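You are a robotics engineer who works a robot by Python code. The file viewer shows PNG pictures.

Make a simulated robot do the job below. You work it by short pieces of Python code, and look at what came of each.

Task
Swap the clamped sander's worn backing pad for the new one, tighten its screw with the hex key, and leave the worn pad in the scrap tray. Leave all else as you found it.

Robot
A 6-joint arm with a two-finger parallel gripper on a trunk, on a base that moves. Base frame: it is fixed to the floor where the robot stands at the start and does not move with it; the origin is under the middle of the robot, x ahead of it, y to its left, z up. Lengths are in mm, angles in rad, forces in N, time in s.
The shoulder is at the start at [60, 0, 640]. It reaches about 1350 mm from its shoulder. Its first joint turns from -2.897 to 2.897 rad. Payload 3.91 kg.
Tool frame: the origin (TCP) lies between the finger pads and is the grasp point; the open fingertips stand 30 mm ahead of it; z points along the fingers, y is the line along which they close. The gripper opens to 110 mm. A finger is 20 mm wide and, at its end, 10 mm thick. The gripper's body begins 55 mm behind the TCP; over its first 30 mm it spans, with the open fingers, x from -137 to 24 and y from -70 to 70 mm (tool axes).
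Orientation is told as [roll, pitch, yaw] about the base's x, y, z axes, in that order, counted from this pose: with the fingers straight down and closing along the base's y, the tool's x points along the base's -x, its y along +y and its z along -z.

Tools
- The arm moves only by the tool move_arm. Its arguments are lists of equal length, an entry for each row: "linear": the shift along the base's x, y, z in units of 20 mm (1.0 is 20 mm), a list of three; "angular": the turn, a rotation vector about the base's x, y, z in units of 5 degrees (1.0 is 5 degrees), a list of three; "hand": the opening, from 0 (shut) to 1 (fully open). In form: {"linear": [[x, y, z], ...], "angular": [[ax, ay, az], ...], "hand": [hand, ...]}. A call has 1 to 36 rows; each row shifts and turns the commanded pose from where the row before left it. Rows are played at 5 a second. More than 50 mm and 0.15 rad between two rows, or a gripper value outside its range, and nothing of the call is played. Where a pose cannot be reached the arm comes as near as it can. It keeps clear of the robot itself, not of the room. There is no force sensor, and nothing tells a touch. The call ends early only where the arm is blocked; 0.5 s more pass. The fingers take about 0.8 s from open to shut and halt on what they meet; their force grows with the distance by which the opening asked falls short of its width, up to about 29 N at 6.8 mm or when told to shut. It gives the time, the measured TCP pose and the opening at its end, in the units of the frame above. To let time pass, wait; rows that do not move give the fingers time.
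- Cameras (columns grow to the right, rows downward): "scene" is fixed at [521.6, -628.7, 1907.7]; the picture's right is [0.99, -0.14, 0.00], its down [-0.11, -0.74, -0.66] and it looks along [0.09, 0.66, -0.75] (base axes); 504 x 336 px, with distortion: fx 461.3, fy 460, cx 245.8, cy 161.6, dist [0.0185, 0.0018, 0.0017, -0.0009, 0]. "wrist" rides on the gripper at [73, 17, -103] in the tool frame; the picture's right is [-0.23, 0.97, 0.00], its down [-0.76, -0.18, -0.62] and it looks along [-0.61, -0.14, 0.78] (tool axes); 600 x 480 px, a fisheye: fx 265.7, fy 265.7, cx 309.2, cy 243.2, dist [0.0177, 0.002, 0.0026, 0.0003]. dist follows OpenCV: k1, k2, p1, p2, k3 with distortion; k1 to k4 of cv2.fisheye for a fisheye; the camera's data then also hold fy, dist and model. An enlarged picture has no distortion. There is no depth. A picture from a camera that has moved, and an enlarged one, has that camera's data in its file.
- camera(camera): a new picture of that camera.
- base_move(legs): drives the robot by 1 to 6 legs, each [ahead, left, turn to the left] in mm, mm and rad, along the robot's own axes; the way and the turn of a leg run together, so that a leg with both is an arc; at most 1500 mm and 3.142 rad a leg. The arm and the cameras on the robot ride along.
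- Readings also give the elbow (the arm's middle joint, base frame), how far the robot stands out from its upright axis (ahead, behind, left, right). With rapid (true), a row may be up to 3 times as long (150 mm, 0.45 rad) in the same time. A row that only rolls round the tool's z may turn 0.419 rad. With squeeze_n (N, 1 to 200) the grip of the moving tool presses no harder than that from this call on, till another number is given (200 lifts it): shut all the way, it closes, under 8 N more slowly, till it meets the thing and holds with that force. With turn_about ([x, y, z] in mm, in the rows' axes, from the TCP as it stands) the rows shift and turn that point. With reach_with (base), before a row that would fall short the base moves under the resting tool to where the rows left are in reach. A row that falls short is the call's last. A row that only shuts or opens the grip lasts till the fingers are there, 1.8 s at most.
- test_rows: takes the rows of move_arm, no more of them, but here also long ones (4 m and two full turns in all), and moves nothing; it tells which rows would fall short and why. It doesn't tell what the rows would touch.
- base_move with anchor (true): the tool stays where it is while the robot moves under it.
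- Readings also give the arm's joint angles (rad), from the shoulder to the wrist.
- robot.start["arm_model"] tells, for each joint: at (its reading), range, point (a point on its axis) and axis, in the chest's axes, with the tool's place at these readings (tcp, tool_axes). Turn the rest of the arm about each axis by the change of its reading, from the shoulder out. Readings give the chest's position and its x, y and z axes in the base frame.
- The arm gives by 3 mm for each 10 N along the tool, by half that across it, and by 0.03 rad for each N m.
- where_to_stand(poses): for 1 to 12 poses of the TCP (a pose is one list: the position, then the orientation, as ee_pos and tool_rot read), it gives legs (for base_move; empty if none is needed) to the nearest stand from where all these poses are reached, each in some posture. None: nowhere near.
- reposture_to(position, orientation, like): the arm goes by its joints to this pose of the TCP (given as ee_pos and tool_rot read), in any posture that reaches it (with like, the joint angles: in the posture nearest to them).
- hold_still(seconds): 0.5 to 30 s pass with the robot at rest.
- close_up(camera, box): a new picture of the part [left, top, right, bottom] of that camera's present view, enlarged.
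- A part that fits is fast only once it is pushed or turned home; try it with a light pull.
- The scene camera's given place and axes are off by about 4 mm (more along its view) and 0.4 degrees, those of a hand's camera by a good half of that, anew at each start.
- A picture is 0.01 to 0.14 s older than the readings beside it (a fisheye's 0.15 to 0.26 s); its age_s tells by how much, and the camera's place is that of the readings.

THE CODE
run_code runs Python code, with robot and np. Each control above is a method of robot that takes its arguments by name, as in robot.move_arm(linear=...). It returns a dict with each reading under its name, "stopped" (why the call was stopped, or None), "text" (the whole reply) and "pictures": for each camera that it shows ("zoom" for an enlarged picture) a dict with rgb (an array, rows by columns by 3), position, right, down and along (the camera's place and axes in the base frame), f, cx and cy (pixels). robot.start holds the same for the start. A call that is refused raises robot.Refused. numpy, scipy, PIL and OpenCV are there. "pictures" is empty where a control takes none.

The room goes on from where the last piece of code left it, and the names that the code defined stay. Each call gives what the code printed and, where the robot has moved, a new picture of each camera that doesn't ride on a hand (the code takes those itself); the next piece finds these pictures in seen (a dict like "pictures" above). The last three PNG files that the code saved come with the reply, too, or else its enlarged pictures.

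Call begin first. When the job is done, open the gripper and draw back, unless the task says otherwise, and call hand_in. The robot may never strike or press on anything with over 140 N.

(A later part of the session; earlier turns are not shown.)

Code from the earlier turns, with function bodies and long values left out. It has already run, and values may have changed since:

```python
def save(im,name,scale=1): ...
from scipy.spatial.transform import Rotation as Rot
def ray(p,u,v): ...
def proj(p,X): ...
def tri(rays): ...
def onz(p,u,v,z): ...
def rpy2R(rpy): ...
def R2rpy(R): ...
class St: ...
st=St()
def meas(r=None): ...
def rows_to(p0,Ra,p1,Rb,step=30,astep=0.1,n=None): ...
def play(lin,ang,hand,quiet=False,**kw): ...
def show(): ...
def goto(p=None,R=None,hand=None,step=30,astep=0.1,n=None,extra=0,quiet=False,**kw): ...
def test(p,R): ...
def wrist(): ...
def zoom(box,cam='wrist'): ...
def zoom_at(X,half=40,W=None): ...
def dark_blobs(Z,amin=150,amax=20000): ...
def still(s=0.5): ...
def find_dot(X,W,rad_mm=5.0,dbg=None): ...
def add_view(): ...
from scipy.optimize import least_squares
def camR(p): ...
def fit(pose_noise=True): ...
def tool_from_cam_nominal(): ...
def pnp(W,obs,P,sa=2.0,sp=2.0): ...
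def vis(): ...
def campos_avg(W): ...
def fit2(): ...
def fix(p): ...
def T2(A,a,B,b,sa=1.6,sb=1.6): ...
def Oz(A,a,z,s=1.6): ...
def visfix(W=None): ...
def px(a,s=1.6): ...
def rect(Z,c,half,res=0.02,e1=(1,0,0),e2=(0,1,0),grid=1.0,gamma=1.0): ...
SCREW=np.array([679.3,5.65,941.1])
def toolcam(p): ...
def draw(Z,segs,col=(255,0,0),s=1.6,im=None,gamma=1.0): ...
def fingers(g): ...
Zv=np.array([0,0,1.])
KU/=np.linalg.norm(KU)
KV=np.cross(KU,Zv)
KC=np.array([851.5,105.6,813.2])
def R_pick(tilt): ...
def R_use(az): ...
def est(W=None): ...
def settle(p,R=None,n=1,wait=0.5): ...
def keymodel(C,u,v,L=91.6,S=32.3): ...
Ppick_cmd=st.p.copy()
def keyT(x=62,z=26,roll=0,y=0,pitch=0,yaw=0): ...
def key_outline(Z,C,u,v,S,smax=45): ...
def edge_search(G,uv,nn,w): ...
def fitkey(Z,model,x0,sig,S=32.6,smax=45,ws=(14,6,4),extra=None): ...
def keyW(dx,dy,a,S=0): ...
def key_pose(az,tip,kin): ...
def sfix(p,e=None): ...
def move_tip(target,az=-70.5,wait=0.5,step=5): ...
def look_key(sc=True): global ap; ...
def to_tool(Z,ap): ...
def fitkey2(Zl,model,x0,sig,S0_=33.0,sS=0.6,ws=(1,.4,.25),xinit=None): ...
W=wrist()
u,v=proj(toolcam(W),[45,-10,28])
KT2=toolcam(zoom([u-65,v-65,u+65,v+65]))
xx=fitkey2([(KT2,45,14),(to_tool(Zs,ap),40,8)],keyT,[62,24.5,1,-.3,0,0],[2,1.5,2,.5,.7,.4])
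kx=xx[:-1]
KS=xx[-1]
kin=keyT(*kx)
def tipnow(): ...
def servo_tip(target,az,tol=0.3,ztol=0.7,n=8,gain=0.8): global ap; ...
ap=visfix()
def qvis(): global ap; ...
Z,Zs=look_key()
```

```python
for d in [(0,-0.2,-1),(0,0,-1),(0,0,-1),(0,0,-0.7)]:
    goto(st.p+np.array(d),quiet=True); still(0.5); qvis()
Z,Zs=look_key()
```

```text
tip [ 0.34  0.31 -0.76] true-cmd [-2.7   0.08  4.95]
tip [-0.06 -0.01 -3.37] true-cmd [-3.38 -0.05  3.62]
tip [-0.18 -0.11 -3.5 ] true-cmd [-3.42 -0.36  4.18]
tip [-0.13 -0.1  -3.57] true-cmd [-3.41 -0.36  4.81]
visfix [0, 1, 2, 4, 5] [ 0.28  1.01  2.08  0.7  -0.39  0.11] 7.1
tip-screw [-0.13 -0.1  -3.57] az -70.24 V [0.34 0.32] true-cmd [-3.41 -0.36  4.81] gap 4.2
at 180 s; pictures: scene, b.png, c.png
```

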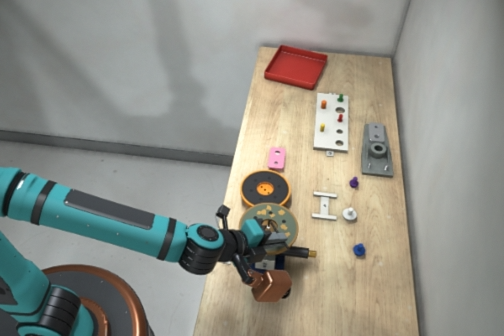

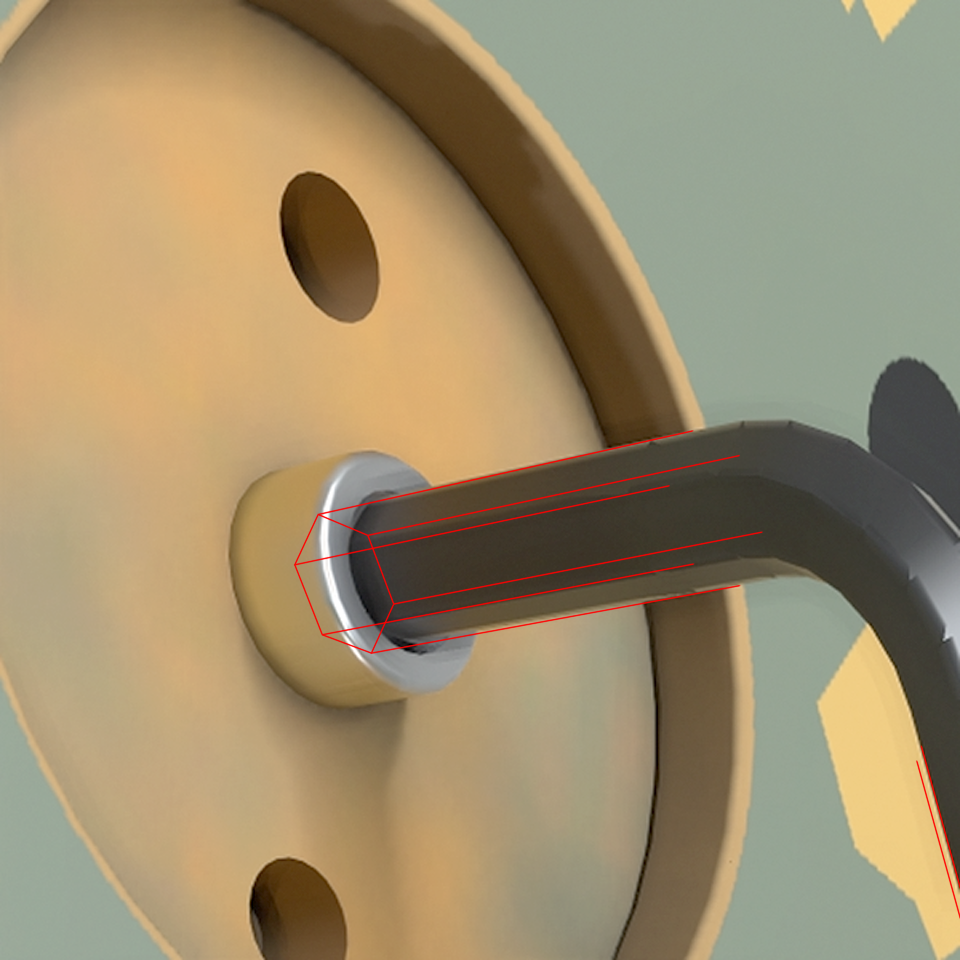

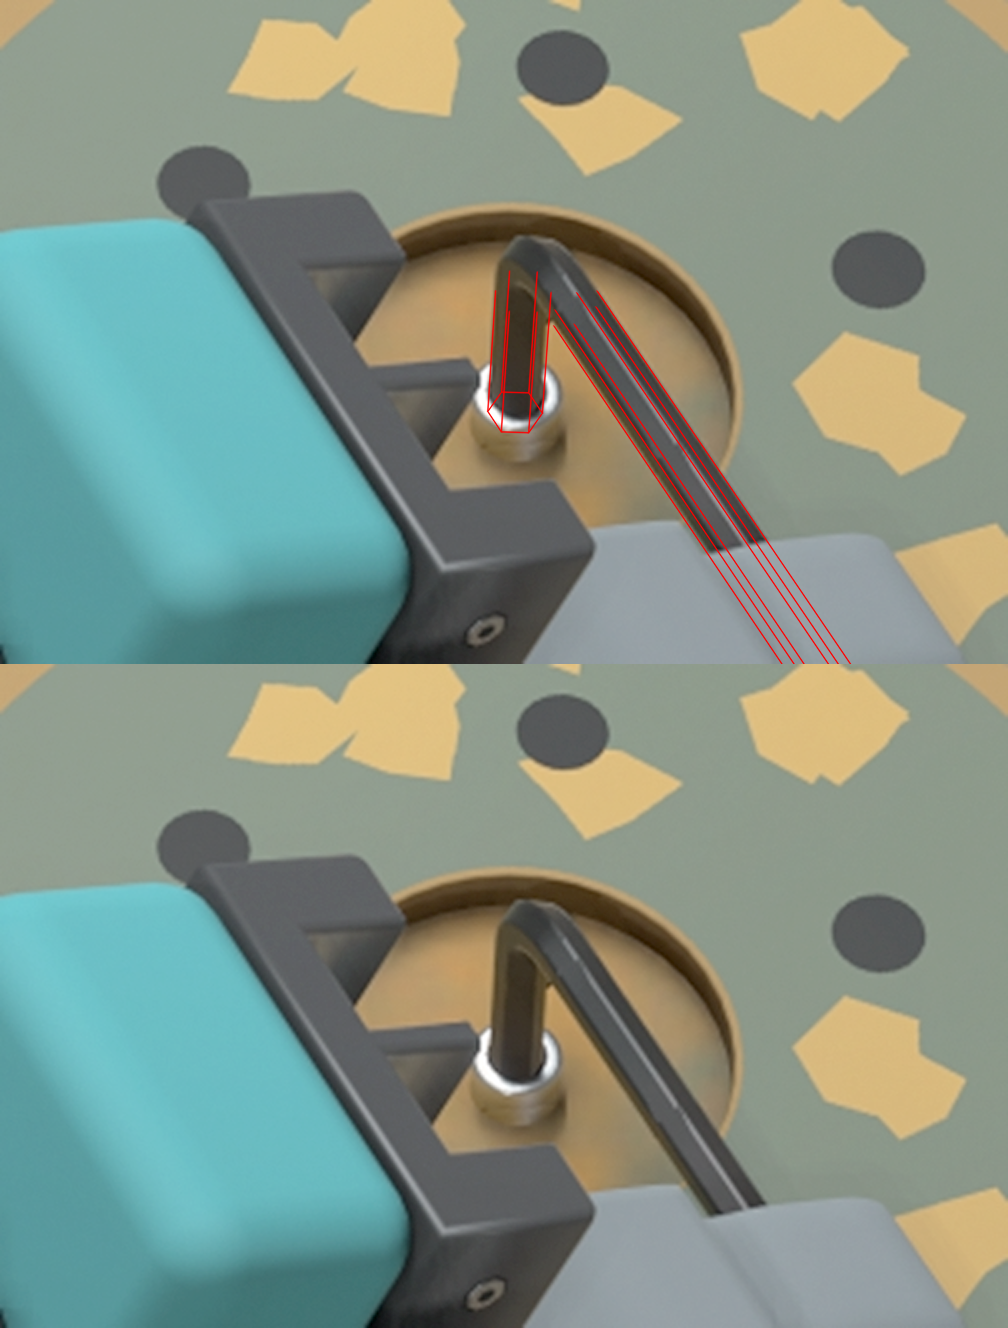

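```python
def turn(deg,axis_cmd,rowdeg=1.5,dz=0,**kw):
    n=max(1,int(np.ceil(abs(deg)/rowdeg))); lin=[];ang=[]; p=st.p.copy()
    M=Rot.from_euler('z',np.radians(deg/n)).as_matrix(); a=np.array([axis_cmd[0],axis_cmd[1],0.])
    for i in range(n):
        q=a+M@(p-a)+[0,0,dz/n]; lin.append((q-p)/20); ang.append([0,0,deg/n/5]); p=q
    return play(lin,ang,[st.h]*n,quiet=True,**kw)
AX=SCREW-np.array([-3.35,-0.1,0])
def kstate():
    global ap
    import io,contextlib
    with contextlib.redirect_stdout(io.StringIO()):
        W=wrist(); ap=visfix(W)
    C,u,v=kin; Uc=st.R@u; U=ap.R@u; t=np.cross(Zv,U)
    d=ap.p-st.p-(SCREW-AX)
    print('cmd az %.1f true az %.1f'%(np.degrees(np.arctan2(Uc[1],Uc[0])),np.degrees(np.arctan2(U[1],U[0]))),'tip',tipnow()-SCREW,'defl rad/tan/z',np.array([d@U,d@t,d[2]]),'rot',1000*Rot.from_matrix(ap.R@st.R.T).as_rotvec(),'gap',st.last['finger_gap'])
kstate()
for i in range(3):
    turn(3,AX); still(0.5); kstate()
Z,Zs=look_key()
```

```text
cmd az -70.3 true az -70.2 tip [-0.13 -0.1  -3.57] defl rad/tan/z [ 0.21 -0.14  4.81] rot [ 6.78 -3.13  0.22] gap 4.2
cmd az -67.3 true az -67.3 tip [-0.13 -0.12 -3.6 ] defl rad/tan/z [ 0.21 -0.23  4.75] rot [ 7.39 -4.19 -0.08] gap 4.2
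cmd az -64.3 true az -64.5 tip [-0.08 -0.12 -3.59] defl rad/tan/z [ 0.29 -0.07  4.7 ] rot [ 7.67  4.3  -3.5 ] gap 4.2
cmd az -61.3 true az -61.4 tip [ 0.07 -0.   -3.54] defl rad/tan/z [-0.03 -0.11  5.08] rot [ 3.62 -3.51 -3.1 ] gap 4.2
visfix [0, 2, 4, 5] [ 2.35  1.78  1.76 -0.06 -0.32  0.82] 10.4
tip-screw [ 0.07 -0.   -3.54] az -61.43 V [0.37 0.16] true-cmd [-3.46 -0.12  5.08] gap 4.2
at 184 s; pictures: scene, b.png, c.png
```

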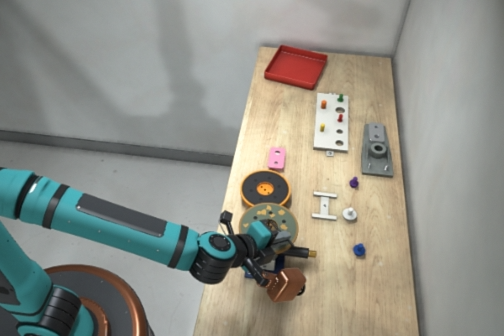

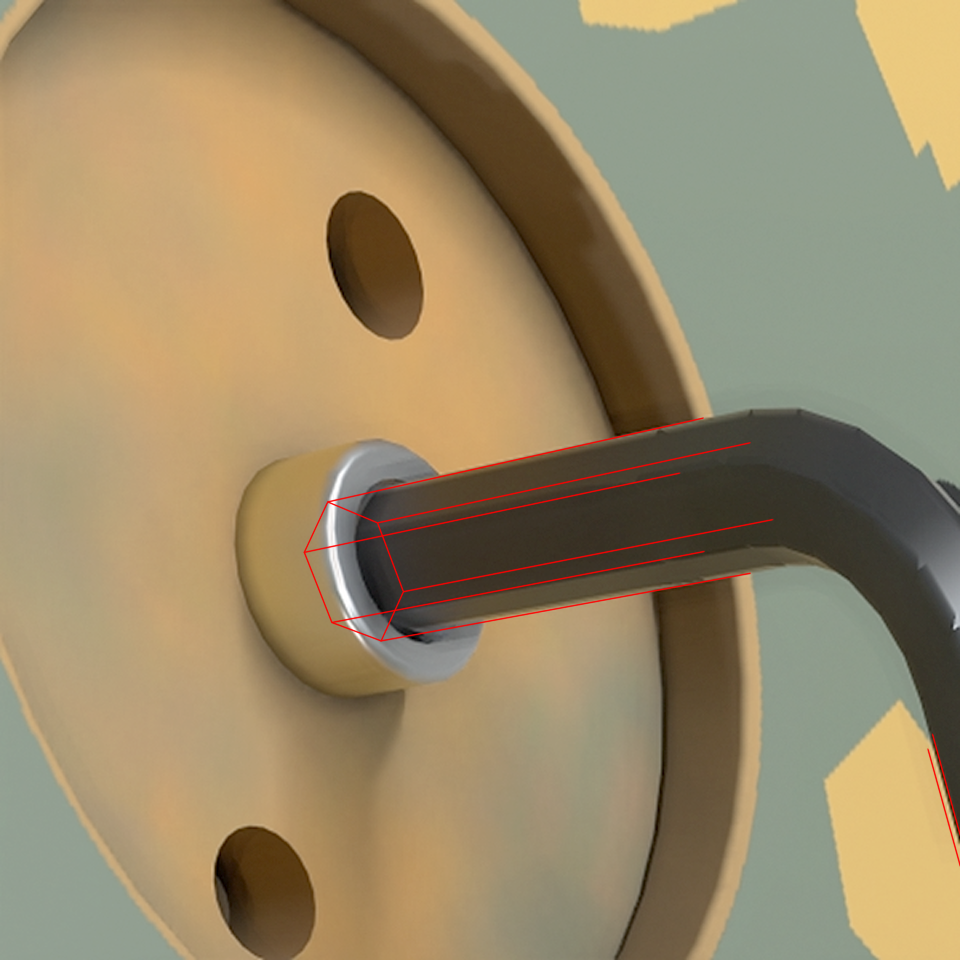

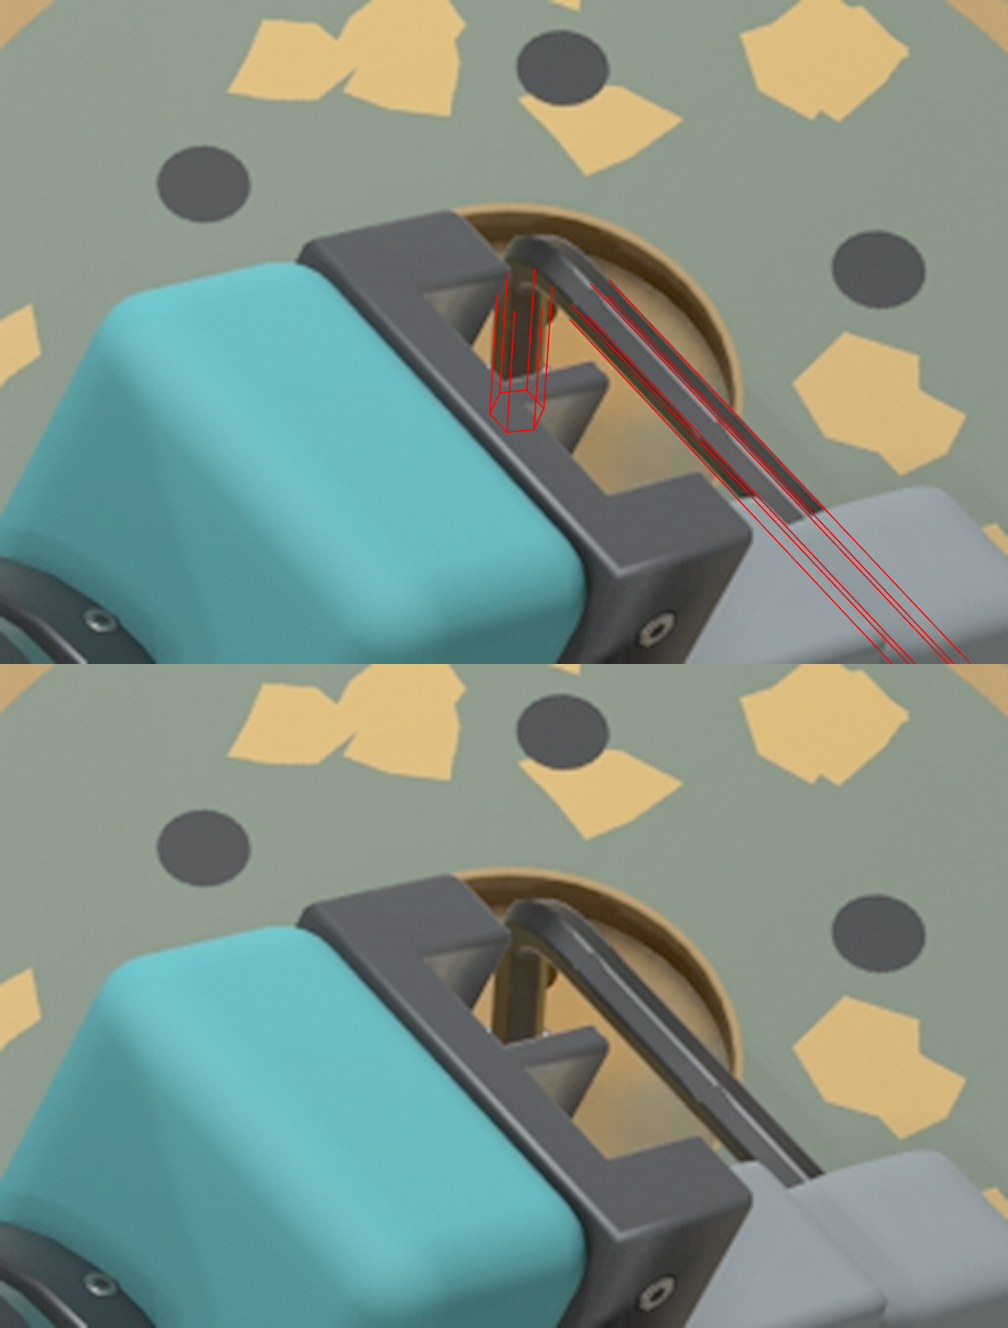

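```python
for i in range(4):
    turn(3,AX); still(0.5); kstate()
Z,Zs=look_key(False); save(wrist(),'a.png',1.5)
```

```text
cmd az -58.3 true az -58.3 tip [ 0.52 -0.05 -3.79] defl rad/tan/z [0.53 0.63 4.58] rot [6.24 3.29 0.07] gap 4.2
cmd az -55.3 true az -55.0 tip [ 0.5   0.04 -3.67] defl rad/tan/z [0.45 0.87 4.85] rot [4.11 1.86 3.84] gap 4.2
cmd az -52.3 true az -52.1 tip [ 0.26 -0.18 -3.73] defl rad/tan/z [0.56 0.52 4.68] rot [4.82 5.02 2.29] gap 4.2
cmd az -49.3 true az -49.5 tip [ 0.49 -0.05 -3.88] defl rad/tan/z [0.3  0.18 4.73] rot [ 3.41  0.26 -4.98] gap 3.9
visfix [0, 2, 4, 5] [ 2.46  1.06  2.21  0.31 -0.   -0.18] 8.8
tip-screw [ 0.49 -0.05 -3.87] az -49.54 V [0.16 0.19] true-cmd [-3.02 -0.22  4.73] gap 3.9
at 189 s; pictures: scene, b.png, a.png
```

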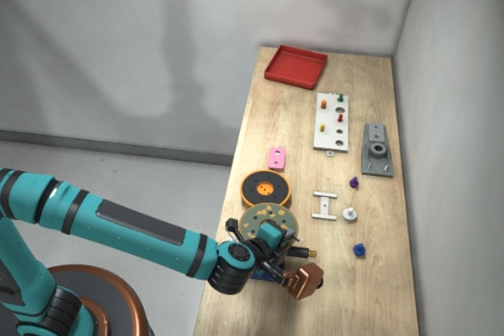

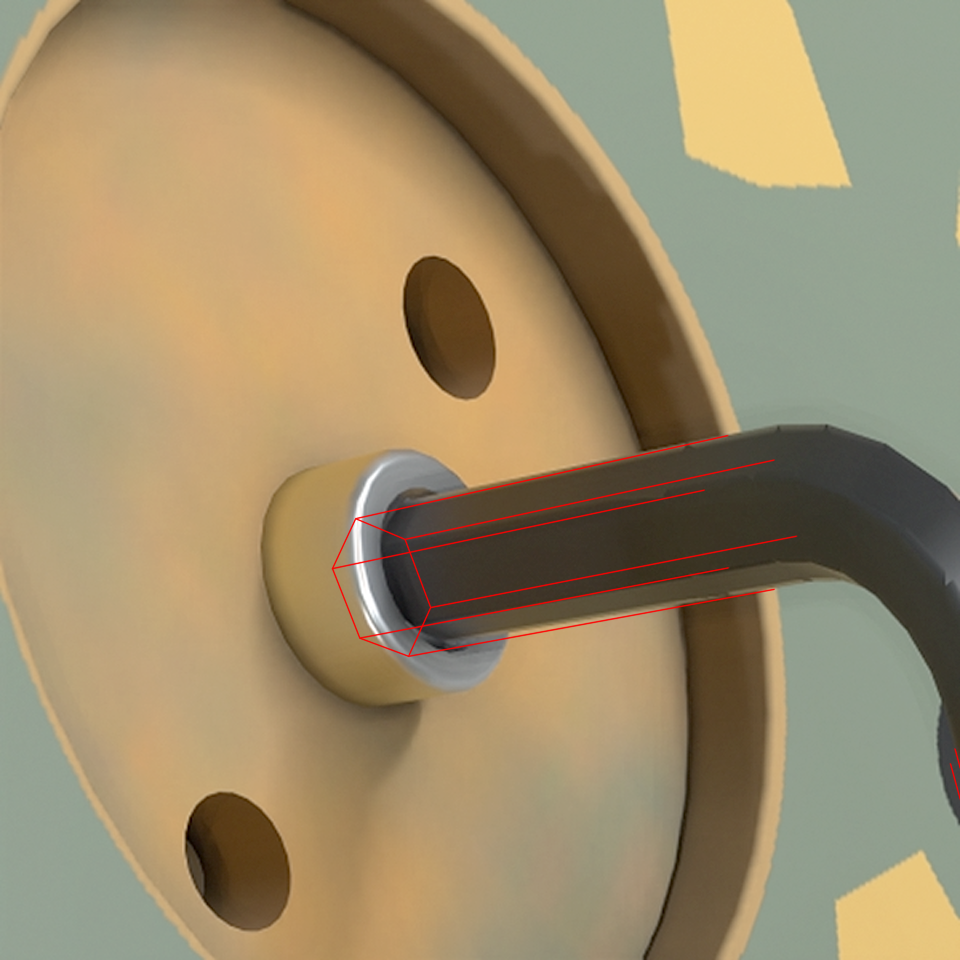

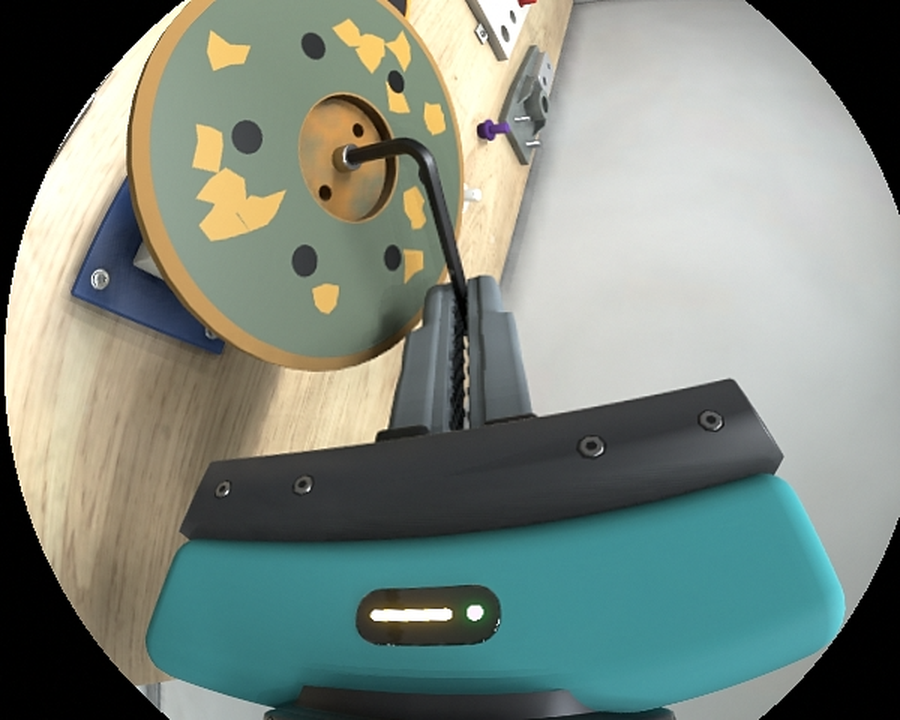

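```python
def recentre(g=0.7):
    global AX
    e=tipnow()-SCREW; e[2]=0; AX=AX-g*e
    goto(st.p-g*e,quiet=True)
for i in range(8):
    if np.hypot(*(tipnow()-SCREW)[:2])>0.4: recentre()
    turn(8,AX); still(0.5); kstate()
print(st.last['joint angles'])
Z,Zs=look_key(False); save(wrist(),'a.png',1.5)
```

```text
cmd az -41.3 true az -41.5 tip [ 0.09 -0.38 -3.85] defl rad/tan/z [ 0.43 -0.15  4.6 ] rot [ 2.29  7.39 -4.9 ] gap 3.9
cmd az -33.3 true az -33.3 tip [ 0.45 -0.03 -4.03] defl rad/tan/z [0.58 0.24 4.29] rot [ 6.94  3.4  -0.72] gap 3.9
cmd az -25.3 true az -25.5 tip [-0.04 -0.72 -3.73] defl rad/tan/z [ 0.2  -0.81  4.93] rot [ 2.96  0.55 -4.38] gap 3.9
cmd az -17.3 true az -17.5 tip [ 0.12 -0.15 -3.63] defl rad/tan/z [ 0.25 -0.07  4.85] rot [ 0.7   5.88 -4.04] gap 4.1
cmd az -9.3 true az -9.4 tip [ 0.25  0.06 -3.81] defl rad/tan/z [0.33 0.13 4.65] rot [ 2.32  4.87 -2.24] gap 4.0
cmd az -1.3 true az -1.6 tip [ 0.19  0.05 -3.71] defl rad/tan/z [ 0.2  -0.08  4.8 ] rot [-0.79  5.32 -6.76] gap 4.1
cmd az 6.7 true az 6.6 tip [ 0.14  0.71 -3.76] defl rad/tan/z [0.45 0.72 4.51] rot [-0.94  8.85 -3.28] gap 4.1
cmd az 14.7 true az 14.2 tip [ 0.16  0.7  -4.07] defl rad/tan/z [0.34 0.19 4.27] rot [-0.03  7.25 -9.7 ] gap 4.3
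[0.236, 0.278, 0.0, 1.59, 0.939, 1.817, -0.508]
visfix [1, 3, 4, 5] [-0.3   1.88  1.04  0.62  0.3   0.23] 7.5
tip-screw [ 0.16  0.7  -4.07] az 14.19 V [-0.33  0.15] true-cmd [-2.31  0.11  4.28] gap 4.3
at 207 s; pictures: scene, b.png, a.png
```

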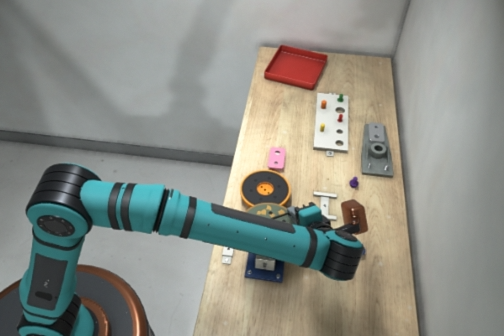

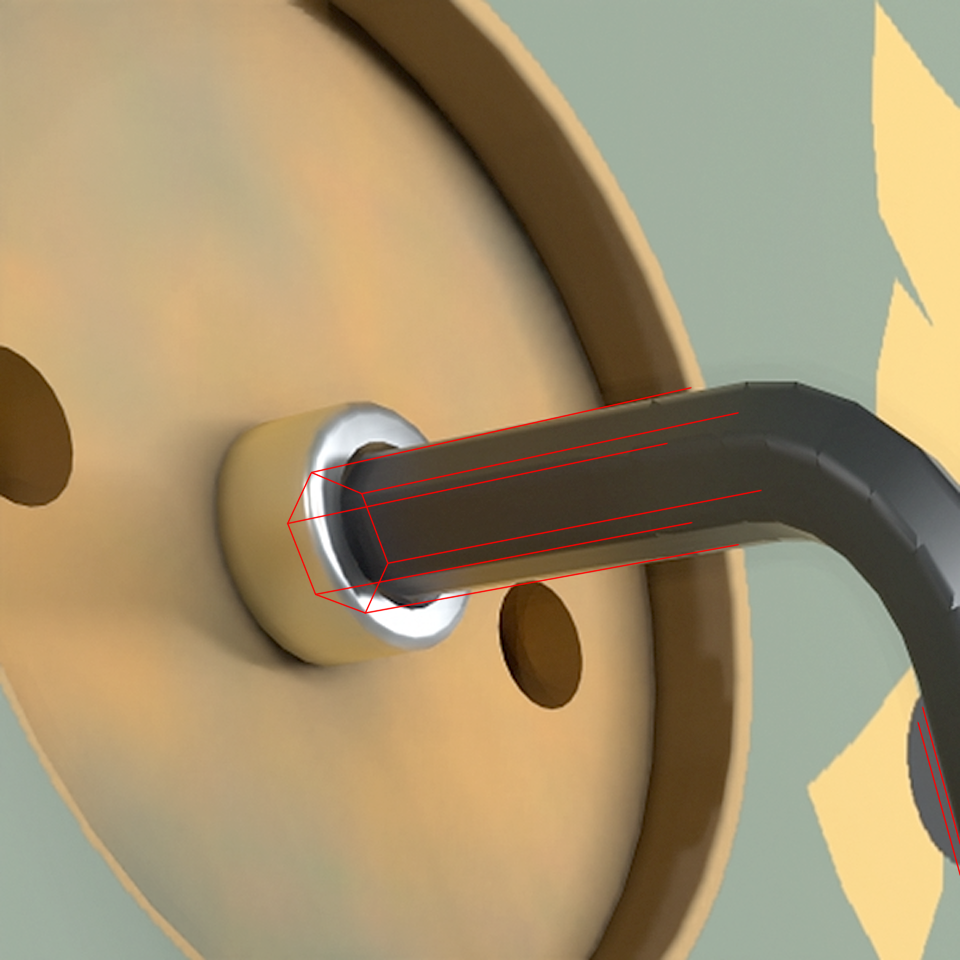

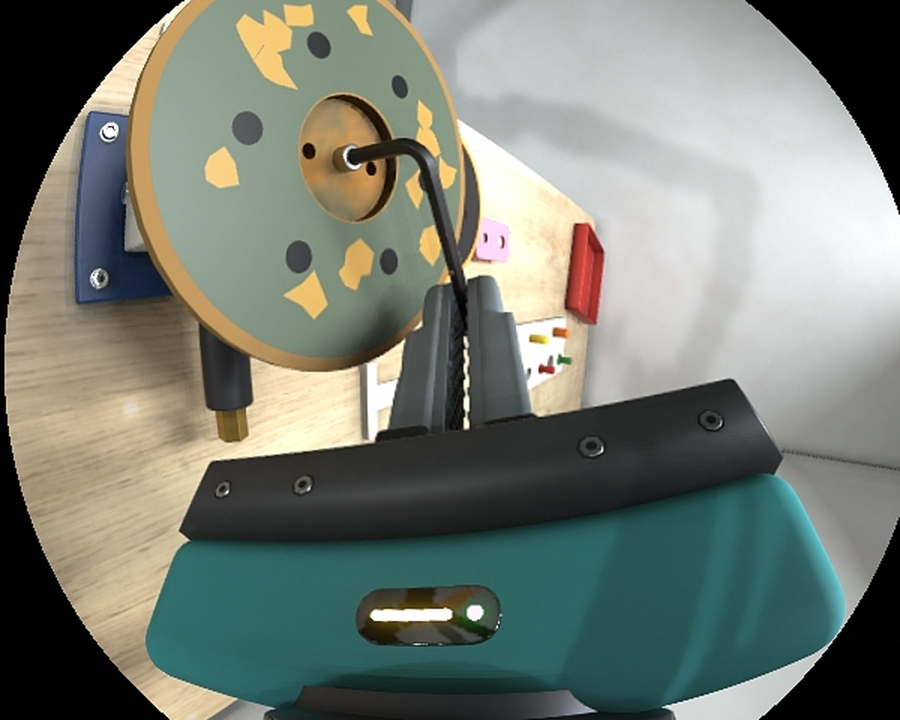

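```python
recentre(); turn(-1.5,AX)
for i in range(3):
    goto(st.p+[0,0,2],step=1,quiet=True); still(0.5); kstate()
goto(st.p+[0,0,15],step=5,quiet=True); still(0.5); kstate()
Z,Zs=look_key(False)
def socket_view(Z,z=941.1):
    return np.hstack([rect(Z,[679.3,5.65,z],6.5,0.02),rect(Z,[679.3,5.65,z-3.4],6.5,0.02)])
save(socket_view(ap(zoom_at(SCREW,30)),941.3),'a.png')
```

```text
cmd az 13.2 true az 12.9 tip [ 0.03 -0.33 -3.35] defl rad/tan/z [-0.29 -0.52  3.53] rot [ 0.59 -0.98 -6.76] gap 4.3
cmd az 13.2 true az 13.0 tip [-0.36 -0.08 -2.27] defl rad/tan/z [-0.71  0.1   2.88] rot [-1.66 -4.97 -4.28] gap 3.9
cmd az 13.2 true az 13.0 tip [-0.57  0.24 -1.26] defl rad/tan/z [-0.92  0.45  1.98] rot [-1.42 -6.4  -4.52] gap 3.9
cmd az 13.2 true az 13.1 tip [-0.76 -0.9  15.52] defl rad/tan/z [-0.93 -0.53  3.19] rot [-1.89  2.53 -2.07] gap 3.9
visfix [0, 1, 2, 3, 4, 5] [-2.66  1.14 -0.11 -0.19  0.04  0.26] 9.6
tip-screw [-0.76 -0.89 15.52] az 13.13 V [-0.06  0.04] true-cmd [-3.29 -0.41  3.19] gap 3.9
at 213 s; pictures: scene, b.png, a.png
```

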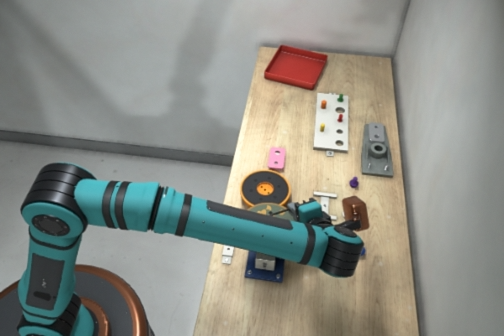

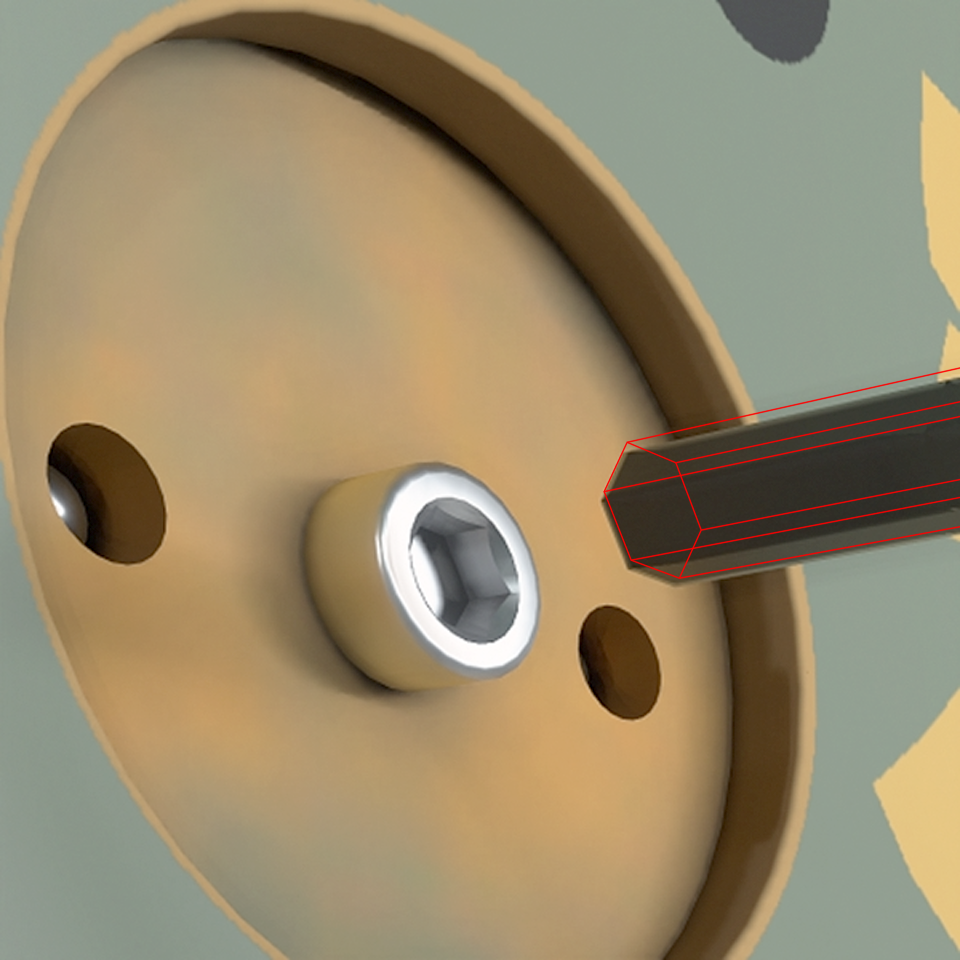

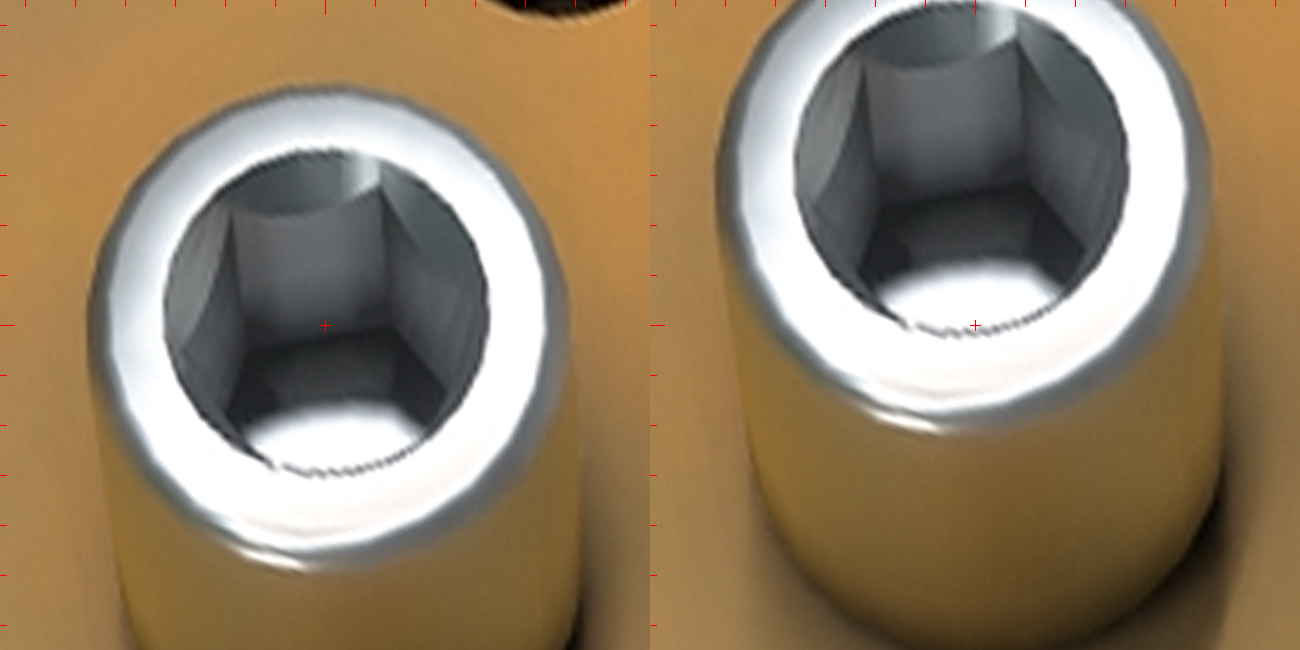

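```python
goto(st.p+[0,0,70],step=20,quiet=True)
goto([740,20,1090],[0,0,0],astep=0.12); goto([800,150,1060],[0,0,1.29],astep=0.12)
def refit_key():
    global kx,kin
    W=wrist(); u,v=proj(toolcam(W),[45,-10,28]); Zk=toolcam(zoom([u-65,v-65,u+65,v+65]))
    xx=fitkey2([(Zk,45,14)],keyT,kx,[1,0.7,1,.2,.7,.3],S0_=KS,sS=0.01); kx=xx[:-1]; kin=keyT(*kx); return Zk
def place_pose(dz=0):
    C,u,v=kin; R=np.stack([KU,KV,np.cross(KU,KV)],1)@np.stack([u,v,np.cross(u,v)],1).T
    return KC+[0,0,dz]-R@C,R
p,R=place_pose(100); goto(p,R); still(); Zk=refit_key()
p,R=place_pose(12); goto(p,R,step=15); still(); settle(p,R)
W=wrist(); Z=fix(zoom_at(KC+40*KU,80,W)); im=draw(Z,keymodel(KC,KU,KV,S=KS),gamma=0.6); save(im,'b.png'); save(draw(Zk,keymodel(*kin,S=KS),gamma=0.6),'a.png')
print(st.p-Ppick_cmd)
```

```text
t 217.3 pos [ 738.1   21.8 1095.7] rot [0.002, -0.003, 0.001] gap 3.9 err [-1.9  1.8  5.7] aerr(mrad) [ 2. -3.  1.] q [-0.03, 0.141, 0.0, 1.363, 0.002, 1.63, 0.028]
t 220.1 pos [ 796.3  147.8 1061.5] rot [0.001, -0.004, 1.288] gap 3.9 err [-3.7 -2.2  1.5] aerr(mrad) [ 4.12 -0.15 -2.  ] q [-0.197, 0.269, 0.0, 1.255, 0.003, 1.614, -1.089]
t 222.2 pos [852.6 166.9 937.6] rot [-0.499, -0.01, 1.301] gap 3.9 err [-4.97 -1.4   3.51] aerr(mrad) [5.31 0.8  6.53] q [-0.269, 0.223, 0.0, 1.592, -0.309, 0.904, -0.89]
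fitkey2 [61.86 25.24  2.44 -0.35  0.43  0.17 32.68] sd [0.06 0.47 0.28 0.08 0.28 0.11 0.01] [49] 14.9
t 224.4 pos [853.2 166.3 851.3] rot [-0.479, -0.013, 1.299] gap 3.9 err [-4.   -1.87  3.89] aerr(mrad) [ 7.87 -0.18  4.98] q [-0.267, 0.262, 0.0, 1.696, -0.328, 0.78, -0.843]
settled [ 0.71  0.04 -0.7 ] [-2.91  1.9  -3.26]
[ 1.49  0.28 11.26]
at 226 s; pictures: scene, b.png, a.png
```

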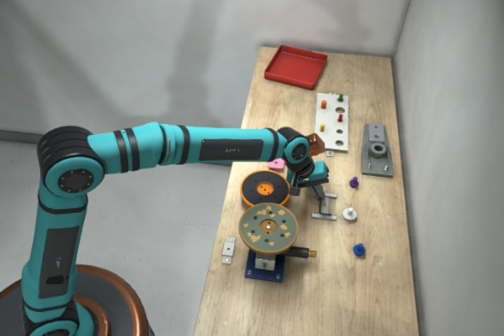

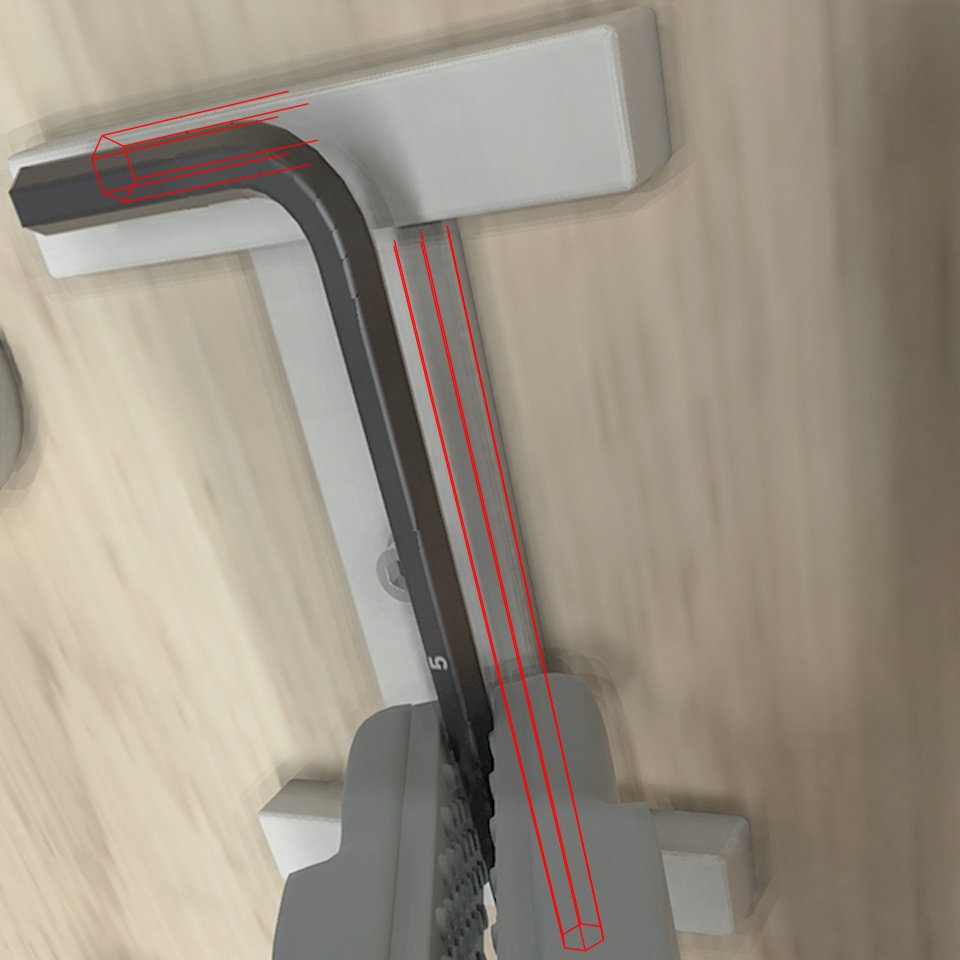

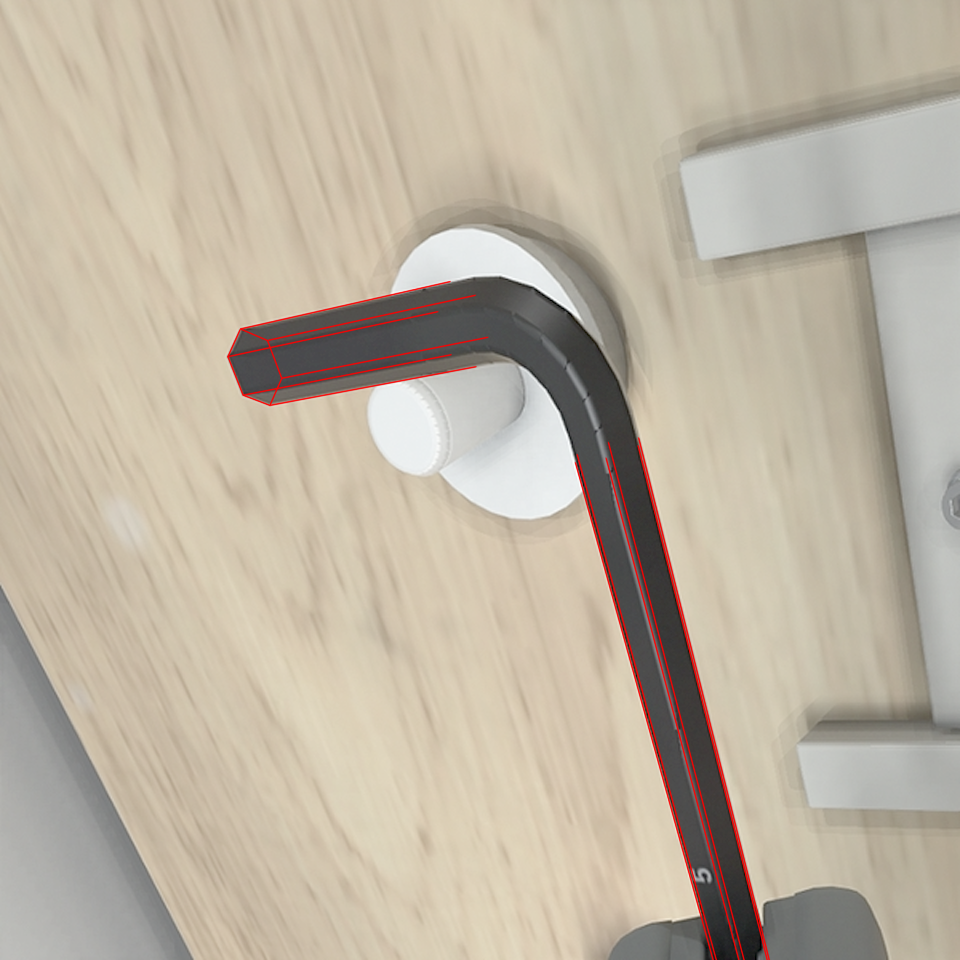

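```python
goto(st.p+[-0.7,0,-9],step=3,quiet=True); goto(st.p+[0,0,-2.6],step=1.3); still()
goto(hand=10/110,extra=3); still()
goto(st.p-8*st.R[:,2]+[0,0,1],step=3,quiet=True); goto(st.p-40*st.R[:,2],step=15); still()
W=wrist(); Z=fix(zoom_at(KC+40*KU,75,W)); im=draw(Z,keymodel(KC,KU,KV,S=KS),gamma=0.6); save(im,'b.png')
```

```text
t 228.2 pos [857.7 169.3 834.9] rot [-0.478, -0.002, 1.292] gap 3.9 err [-2.9  -0.36  2.76] aerr(mrad) [3.16 4.55 2.62] q [-0.269, 0.279, 0.0, 1.7, -0.351, 0.77, -0.815]
t 229.8 pos [858.5 167.6 835.6] rot [-0.488, -0.002, 1.291] gap 10.0 err [-2.1  -2.06  3.46] aerr(mrad) [ 0.39 -5.06  1.61] q [-0.271, 0.278, 0.0, 1.705, -0.36, 0.761, -0.808]
t 232.5 pos [835.  176.1 878.6] rot [-0.488, 0.0, 1.291] gap 10.0 err [-4.17  0.26  2.96] aerr(mrad) [-1.53 -4.51  1.62] q [-0.288, 0.227, 0.0, 1.693, -0.347, 0.827, -0.817]
at 233 s; pictures: scene, b.png
```

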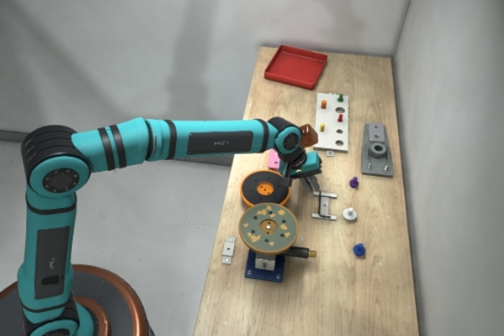

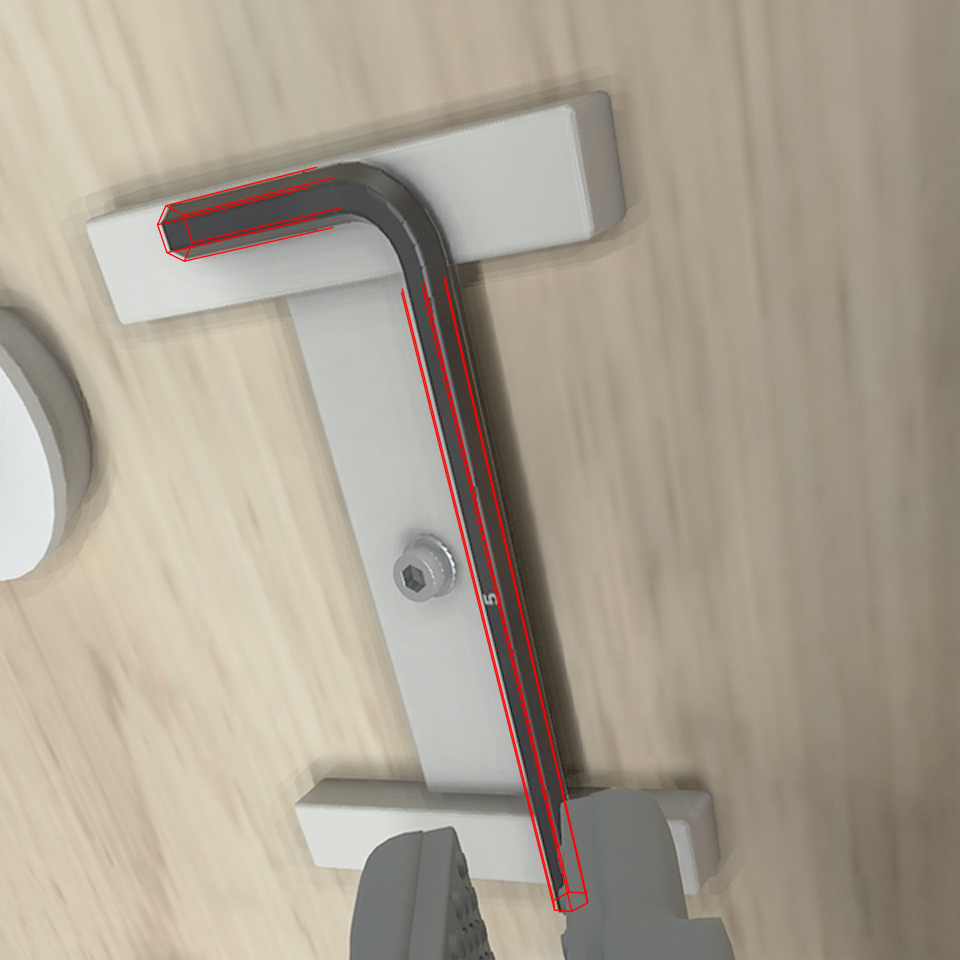

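```python
goto(st.p+[-20,0,150],step=30,quiet=True); goto([700,40,1050],[0,0,1.29],hand=16/110); goto([682,6,982],[0,0,0]); still()
import io,contextlib
def qv():
    global ap
    with contextlib.redirect_stdout(io.StringIO()): ap=visfix()
    return ap
def spin(deg,dz=0,rowdeg=20,hand=None,dxy=(0,0),**kw):
    n=max(1,int(np.ceil(abs(deg)/rowdeg)))
    return play([[dxy[0]/n/20,dxy[1]/n/20,dz/n/20]]*n,[[0,0,deg/n/5]]*n,[st.h if hand is None else hand]*n,quiet=True,**kw)
def yawc(): return np.degrees(R2rpy(st.R)[2])
RO=[]
spin(-160); still(); 
for k in range(9):
    qv(); RO.append((yawc(),*(ap.p-st.p))); print(round(yawc()),ap.p-st.p,'tilt',1000*ap.R[:2,2],st.last['stopped'],st.last['joint angles'][-1])
    if k<8: spin(40); still()
for k in range(4):
    spin(-80); still(); qv(); RO.append((yawc(),*(ap.p-st.p))); print(round(yawc()),ap.p-st.p,'tilt',1000*ap.R[:2,2])
save(wrist(),'a.png',1.5)
```

```text
t 236.6 pos [ 698.2   38.6 1055.5] rot [0.0, -0.006, 1.291] gap 16.1 err [-1.8 -1.4  5.5] aerr(mrad) [ 5.77 -1.66  1.  ] q [-0.058, 0.068, 0.0, 1.525, 0.007, 1.543, -1.232]
t 240.3 pos [678.6   5.2 986.8] rot [0.001, -0.002, 0.0] gap 16.1 err [-3.4 -0.8  4.8] aerr(mrad) [ 1. -2.  0.] q [-0.009, 0.035, 0.0, 1.686, 0.002, 1.415, 0.009]
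-160 [-3.02 -0.24  4.46] tilt [-8.15 -2.79] None 2.805
-120 [-2.89  0.64  3.78] tilt [-1.84 -7.85] None 2.107
-80 [-3.1  -0.06  4.25] tilt [-1.11 -6.21] None 1.412
-40 [-3.15  0.48  3.83] tilt [ 0.42 -7.35] None 0.717
0 [-3.22  0.77  3.27] tilt [1.19 1.85] None 0.005
40 [-3.54  0.09  3.24] tilt [0.53 0.91] None -0.689
80 [-3.81 -0.31  4.38] tilt [0.76 5.55] None -1.389
120 [-3.47 -1.05  4.73] tilt [-4.15  7.27] None -2.091
160 [-3.23 -0.35  4.16] tilt [-5.47  2.32] None -2.784
80 [-4.1  -0.2   4.22] tilt [-1.19  1.44]
0 [-3.18 -0.75  3.93] tilt [3.57 0.45]
-80 [-3.41 -0.22  4.54] tilt [ 0.66 -4.3 ]
-160 [-3.01 -0.78  4.1 ] tilt [-4.08 -6.04]
at 262 s; pictures: scene, a.png
```

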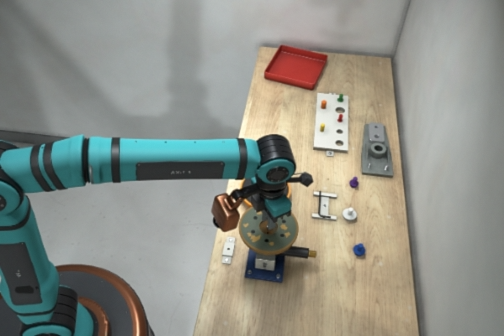

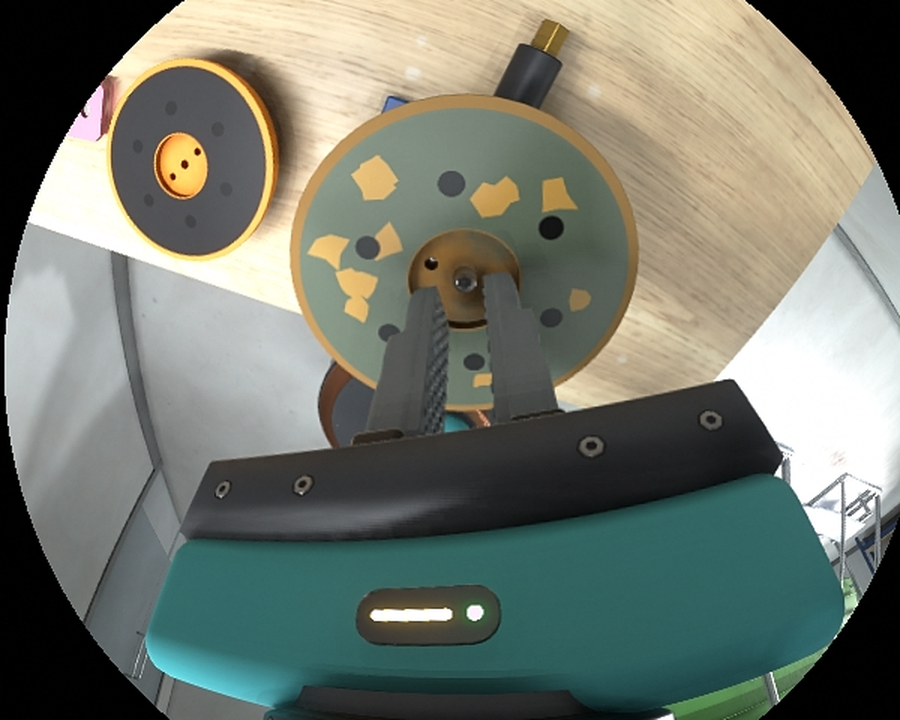

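```python
OFF=np.array([-3.3,-0.15,4.05])
goto(np.array([679.3,5.65,975])-OFF,step=5,quiet=True); still(); qv(); print(ap.p,ap.p-st.p)
goto(np.array([679.3,5.65,966.7])-OFF,step=3,quiet=True); still(); qv(); print(ap.p,ap.p-st.p)
def grip_view(name='b.png',c=(0,0,30),half=42,gamma=0.7,segs=[]):
    W=wrist(); u,v=proj(toolcam(W),c); Z=toolcam(zoom([u-half,v-half,u+half,v+half])); save(draw(Z,segs,gamma=gamma),name); return Z
grip_view('a.png')
goto(hand=0,extra=3); still(); qv(); print(ap.p,ap.p-st.p); grip_view('b.png');
```

```text
[678.8    3.77 975.06] [-3.8  -2.03  4.11]
[680.29   4.2  967.09] [-2.31 -1.6   4.44]
t 266.5 pos [679.9   5.4 966.8] rot [0.001, -0.009, -2.793] gap 7.7 err [-2.7  -0.4   4.15] aerr(mrad) [-4.02  8.12 -0.47] q [-0.01, 0.044, 0.0, 1.714, -0.002, 1.391, 2.803]
[679.77   5.64 967.49] [-2.83 -0.16  4.84]
at 267 s; pictures: scene, a.png, b.png
```

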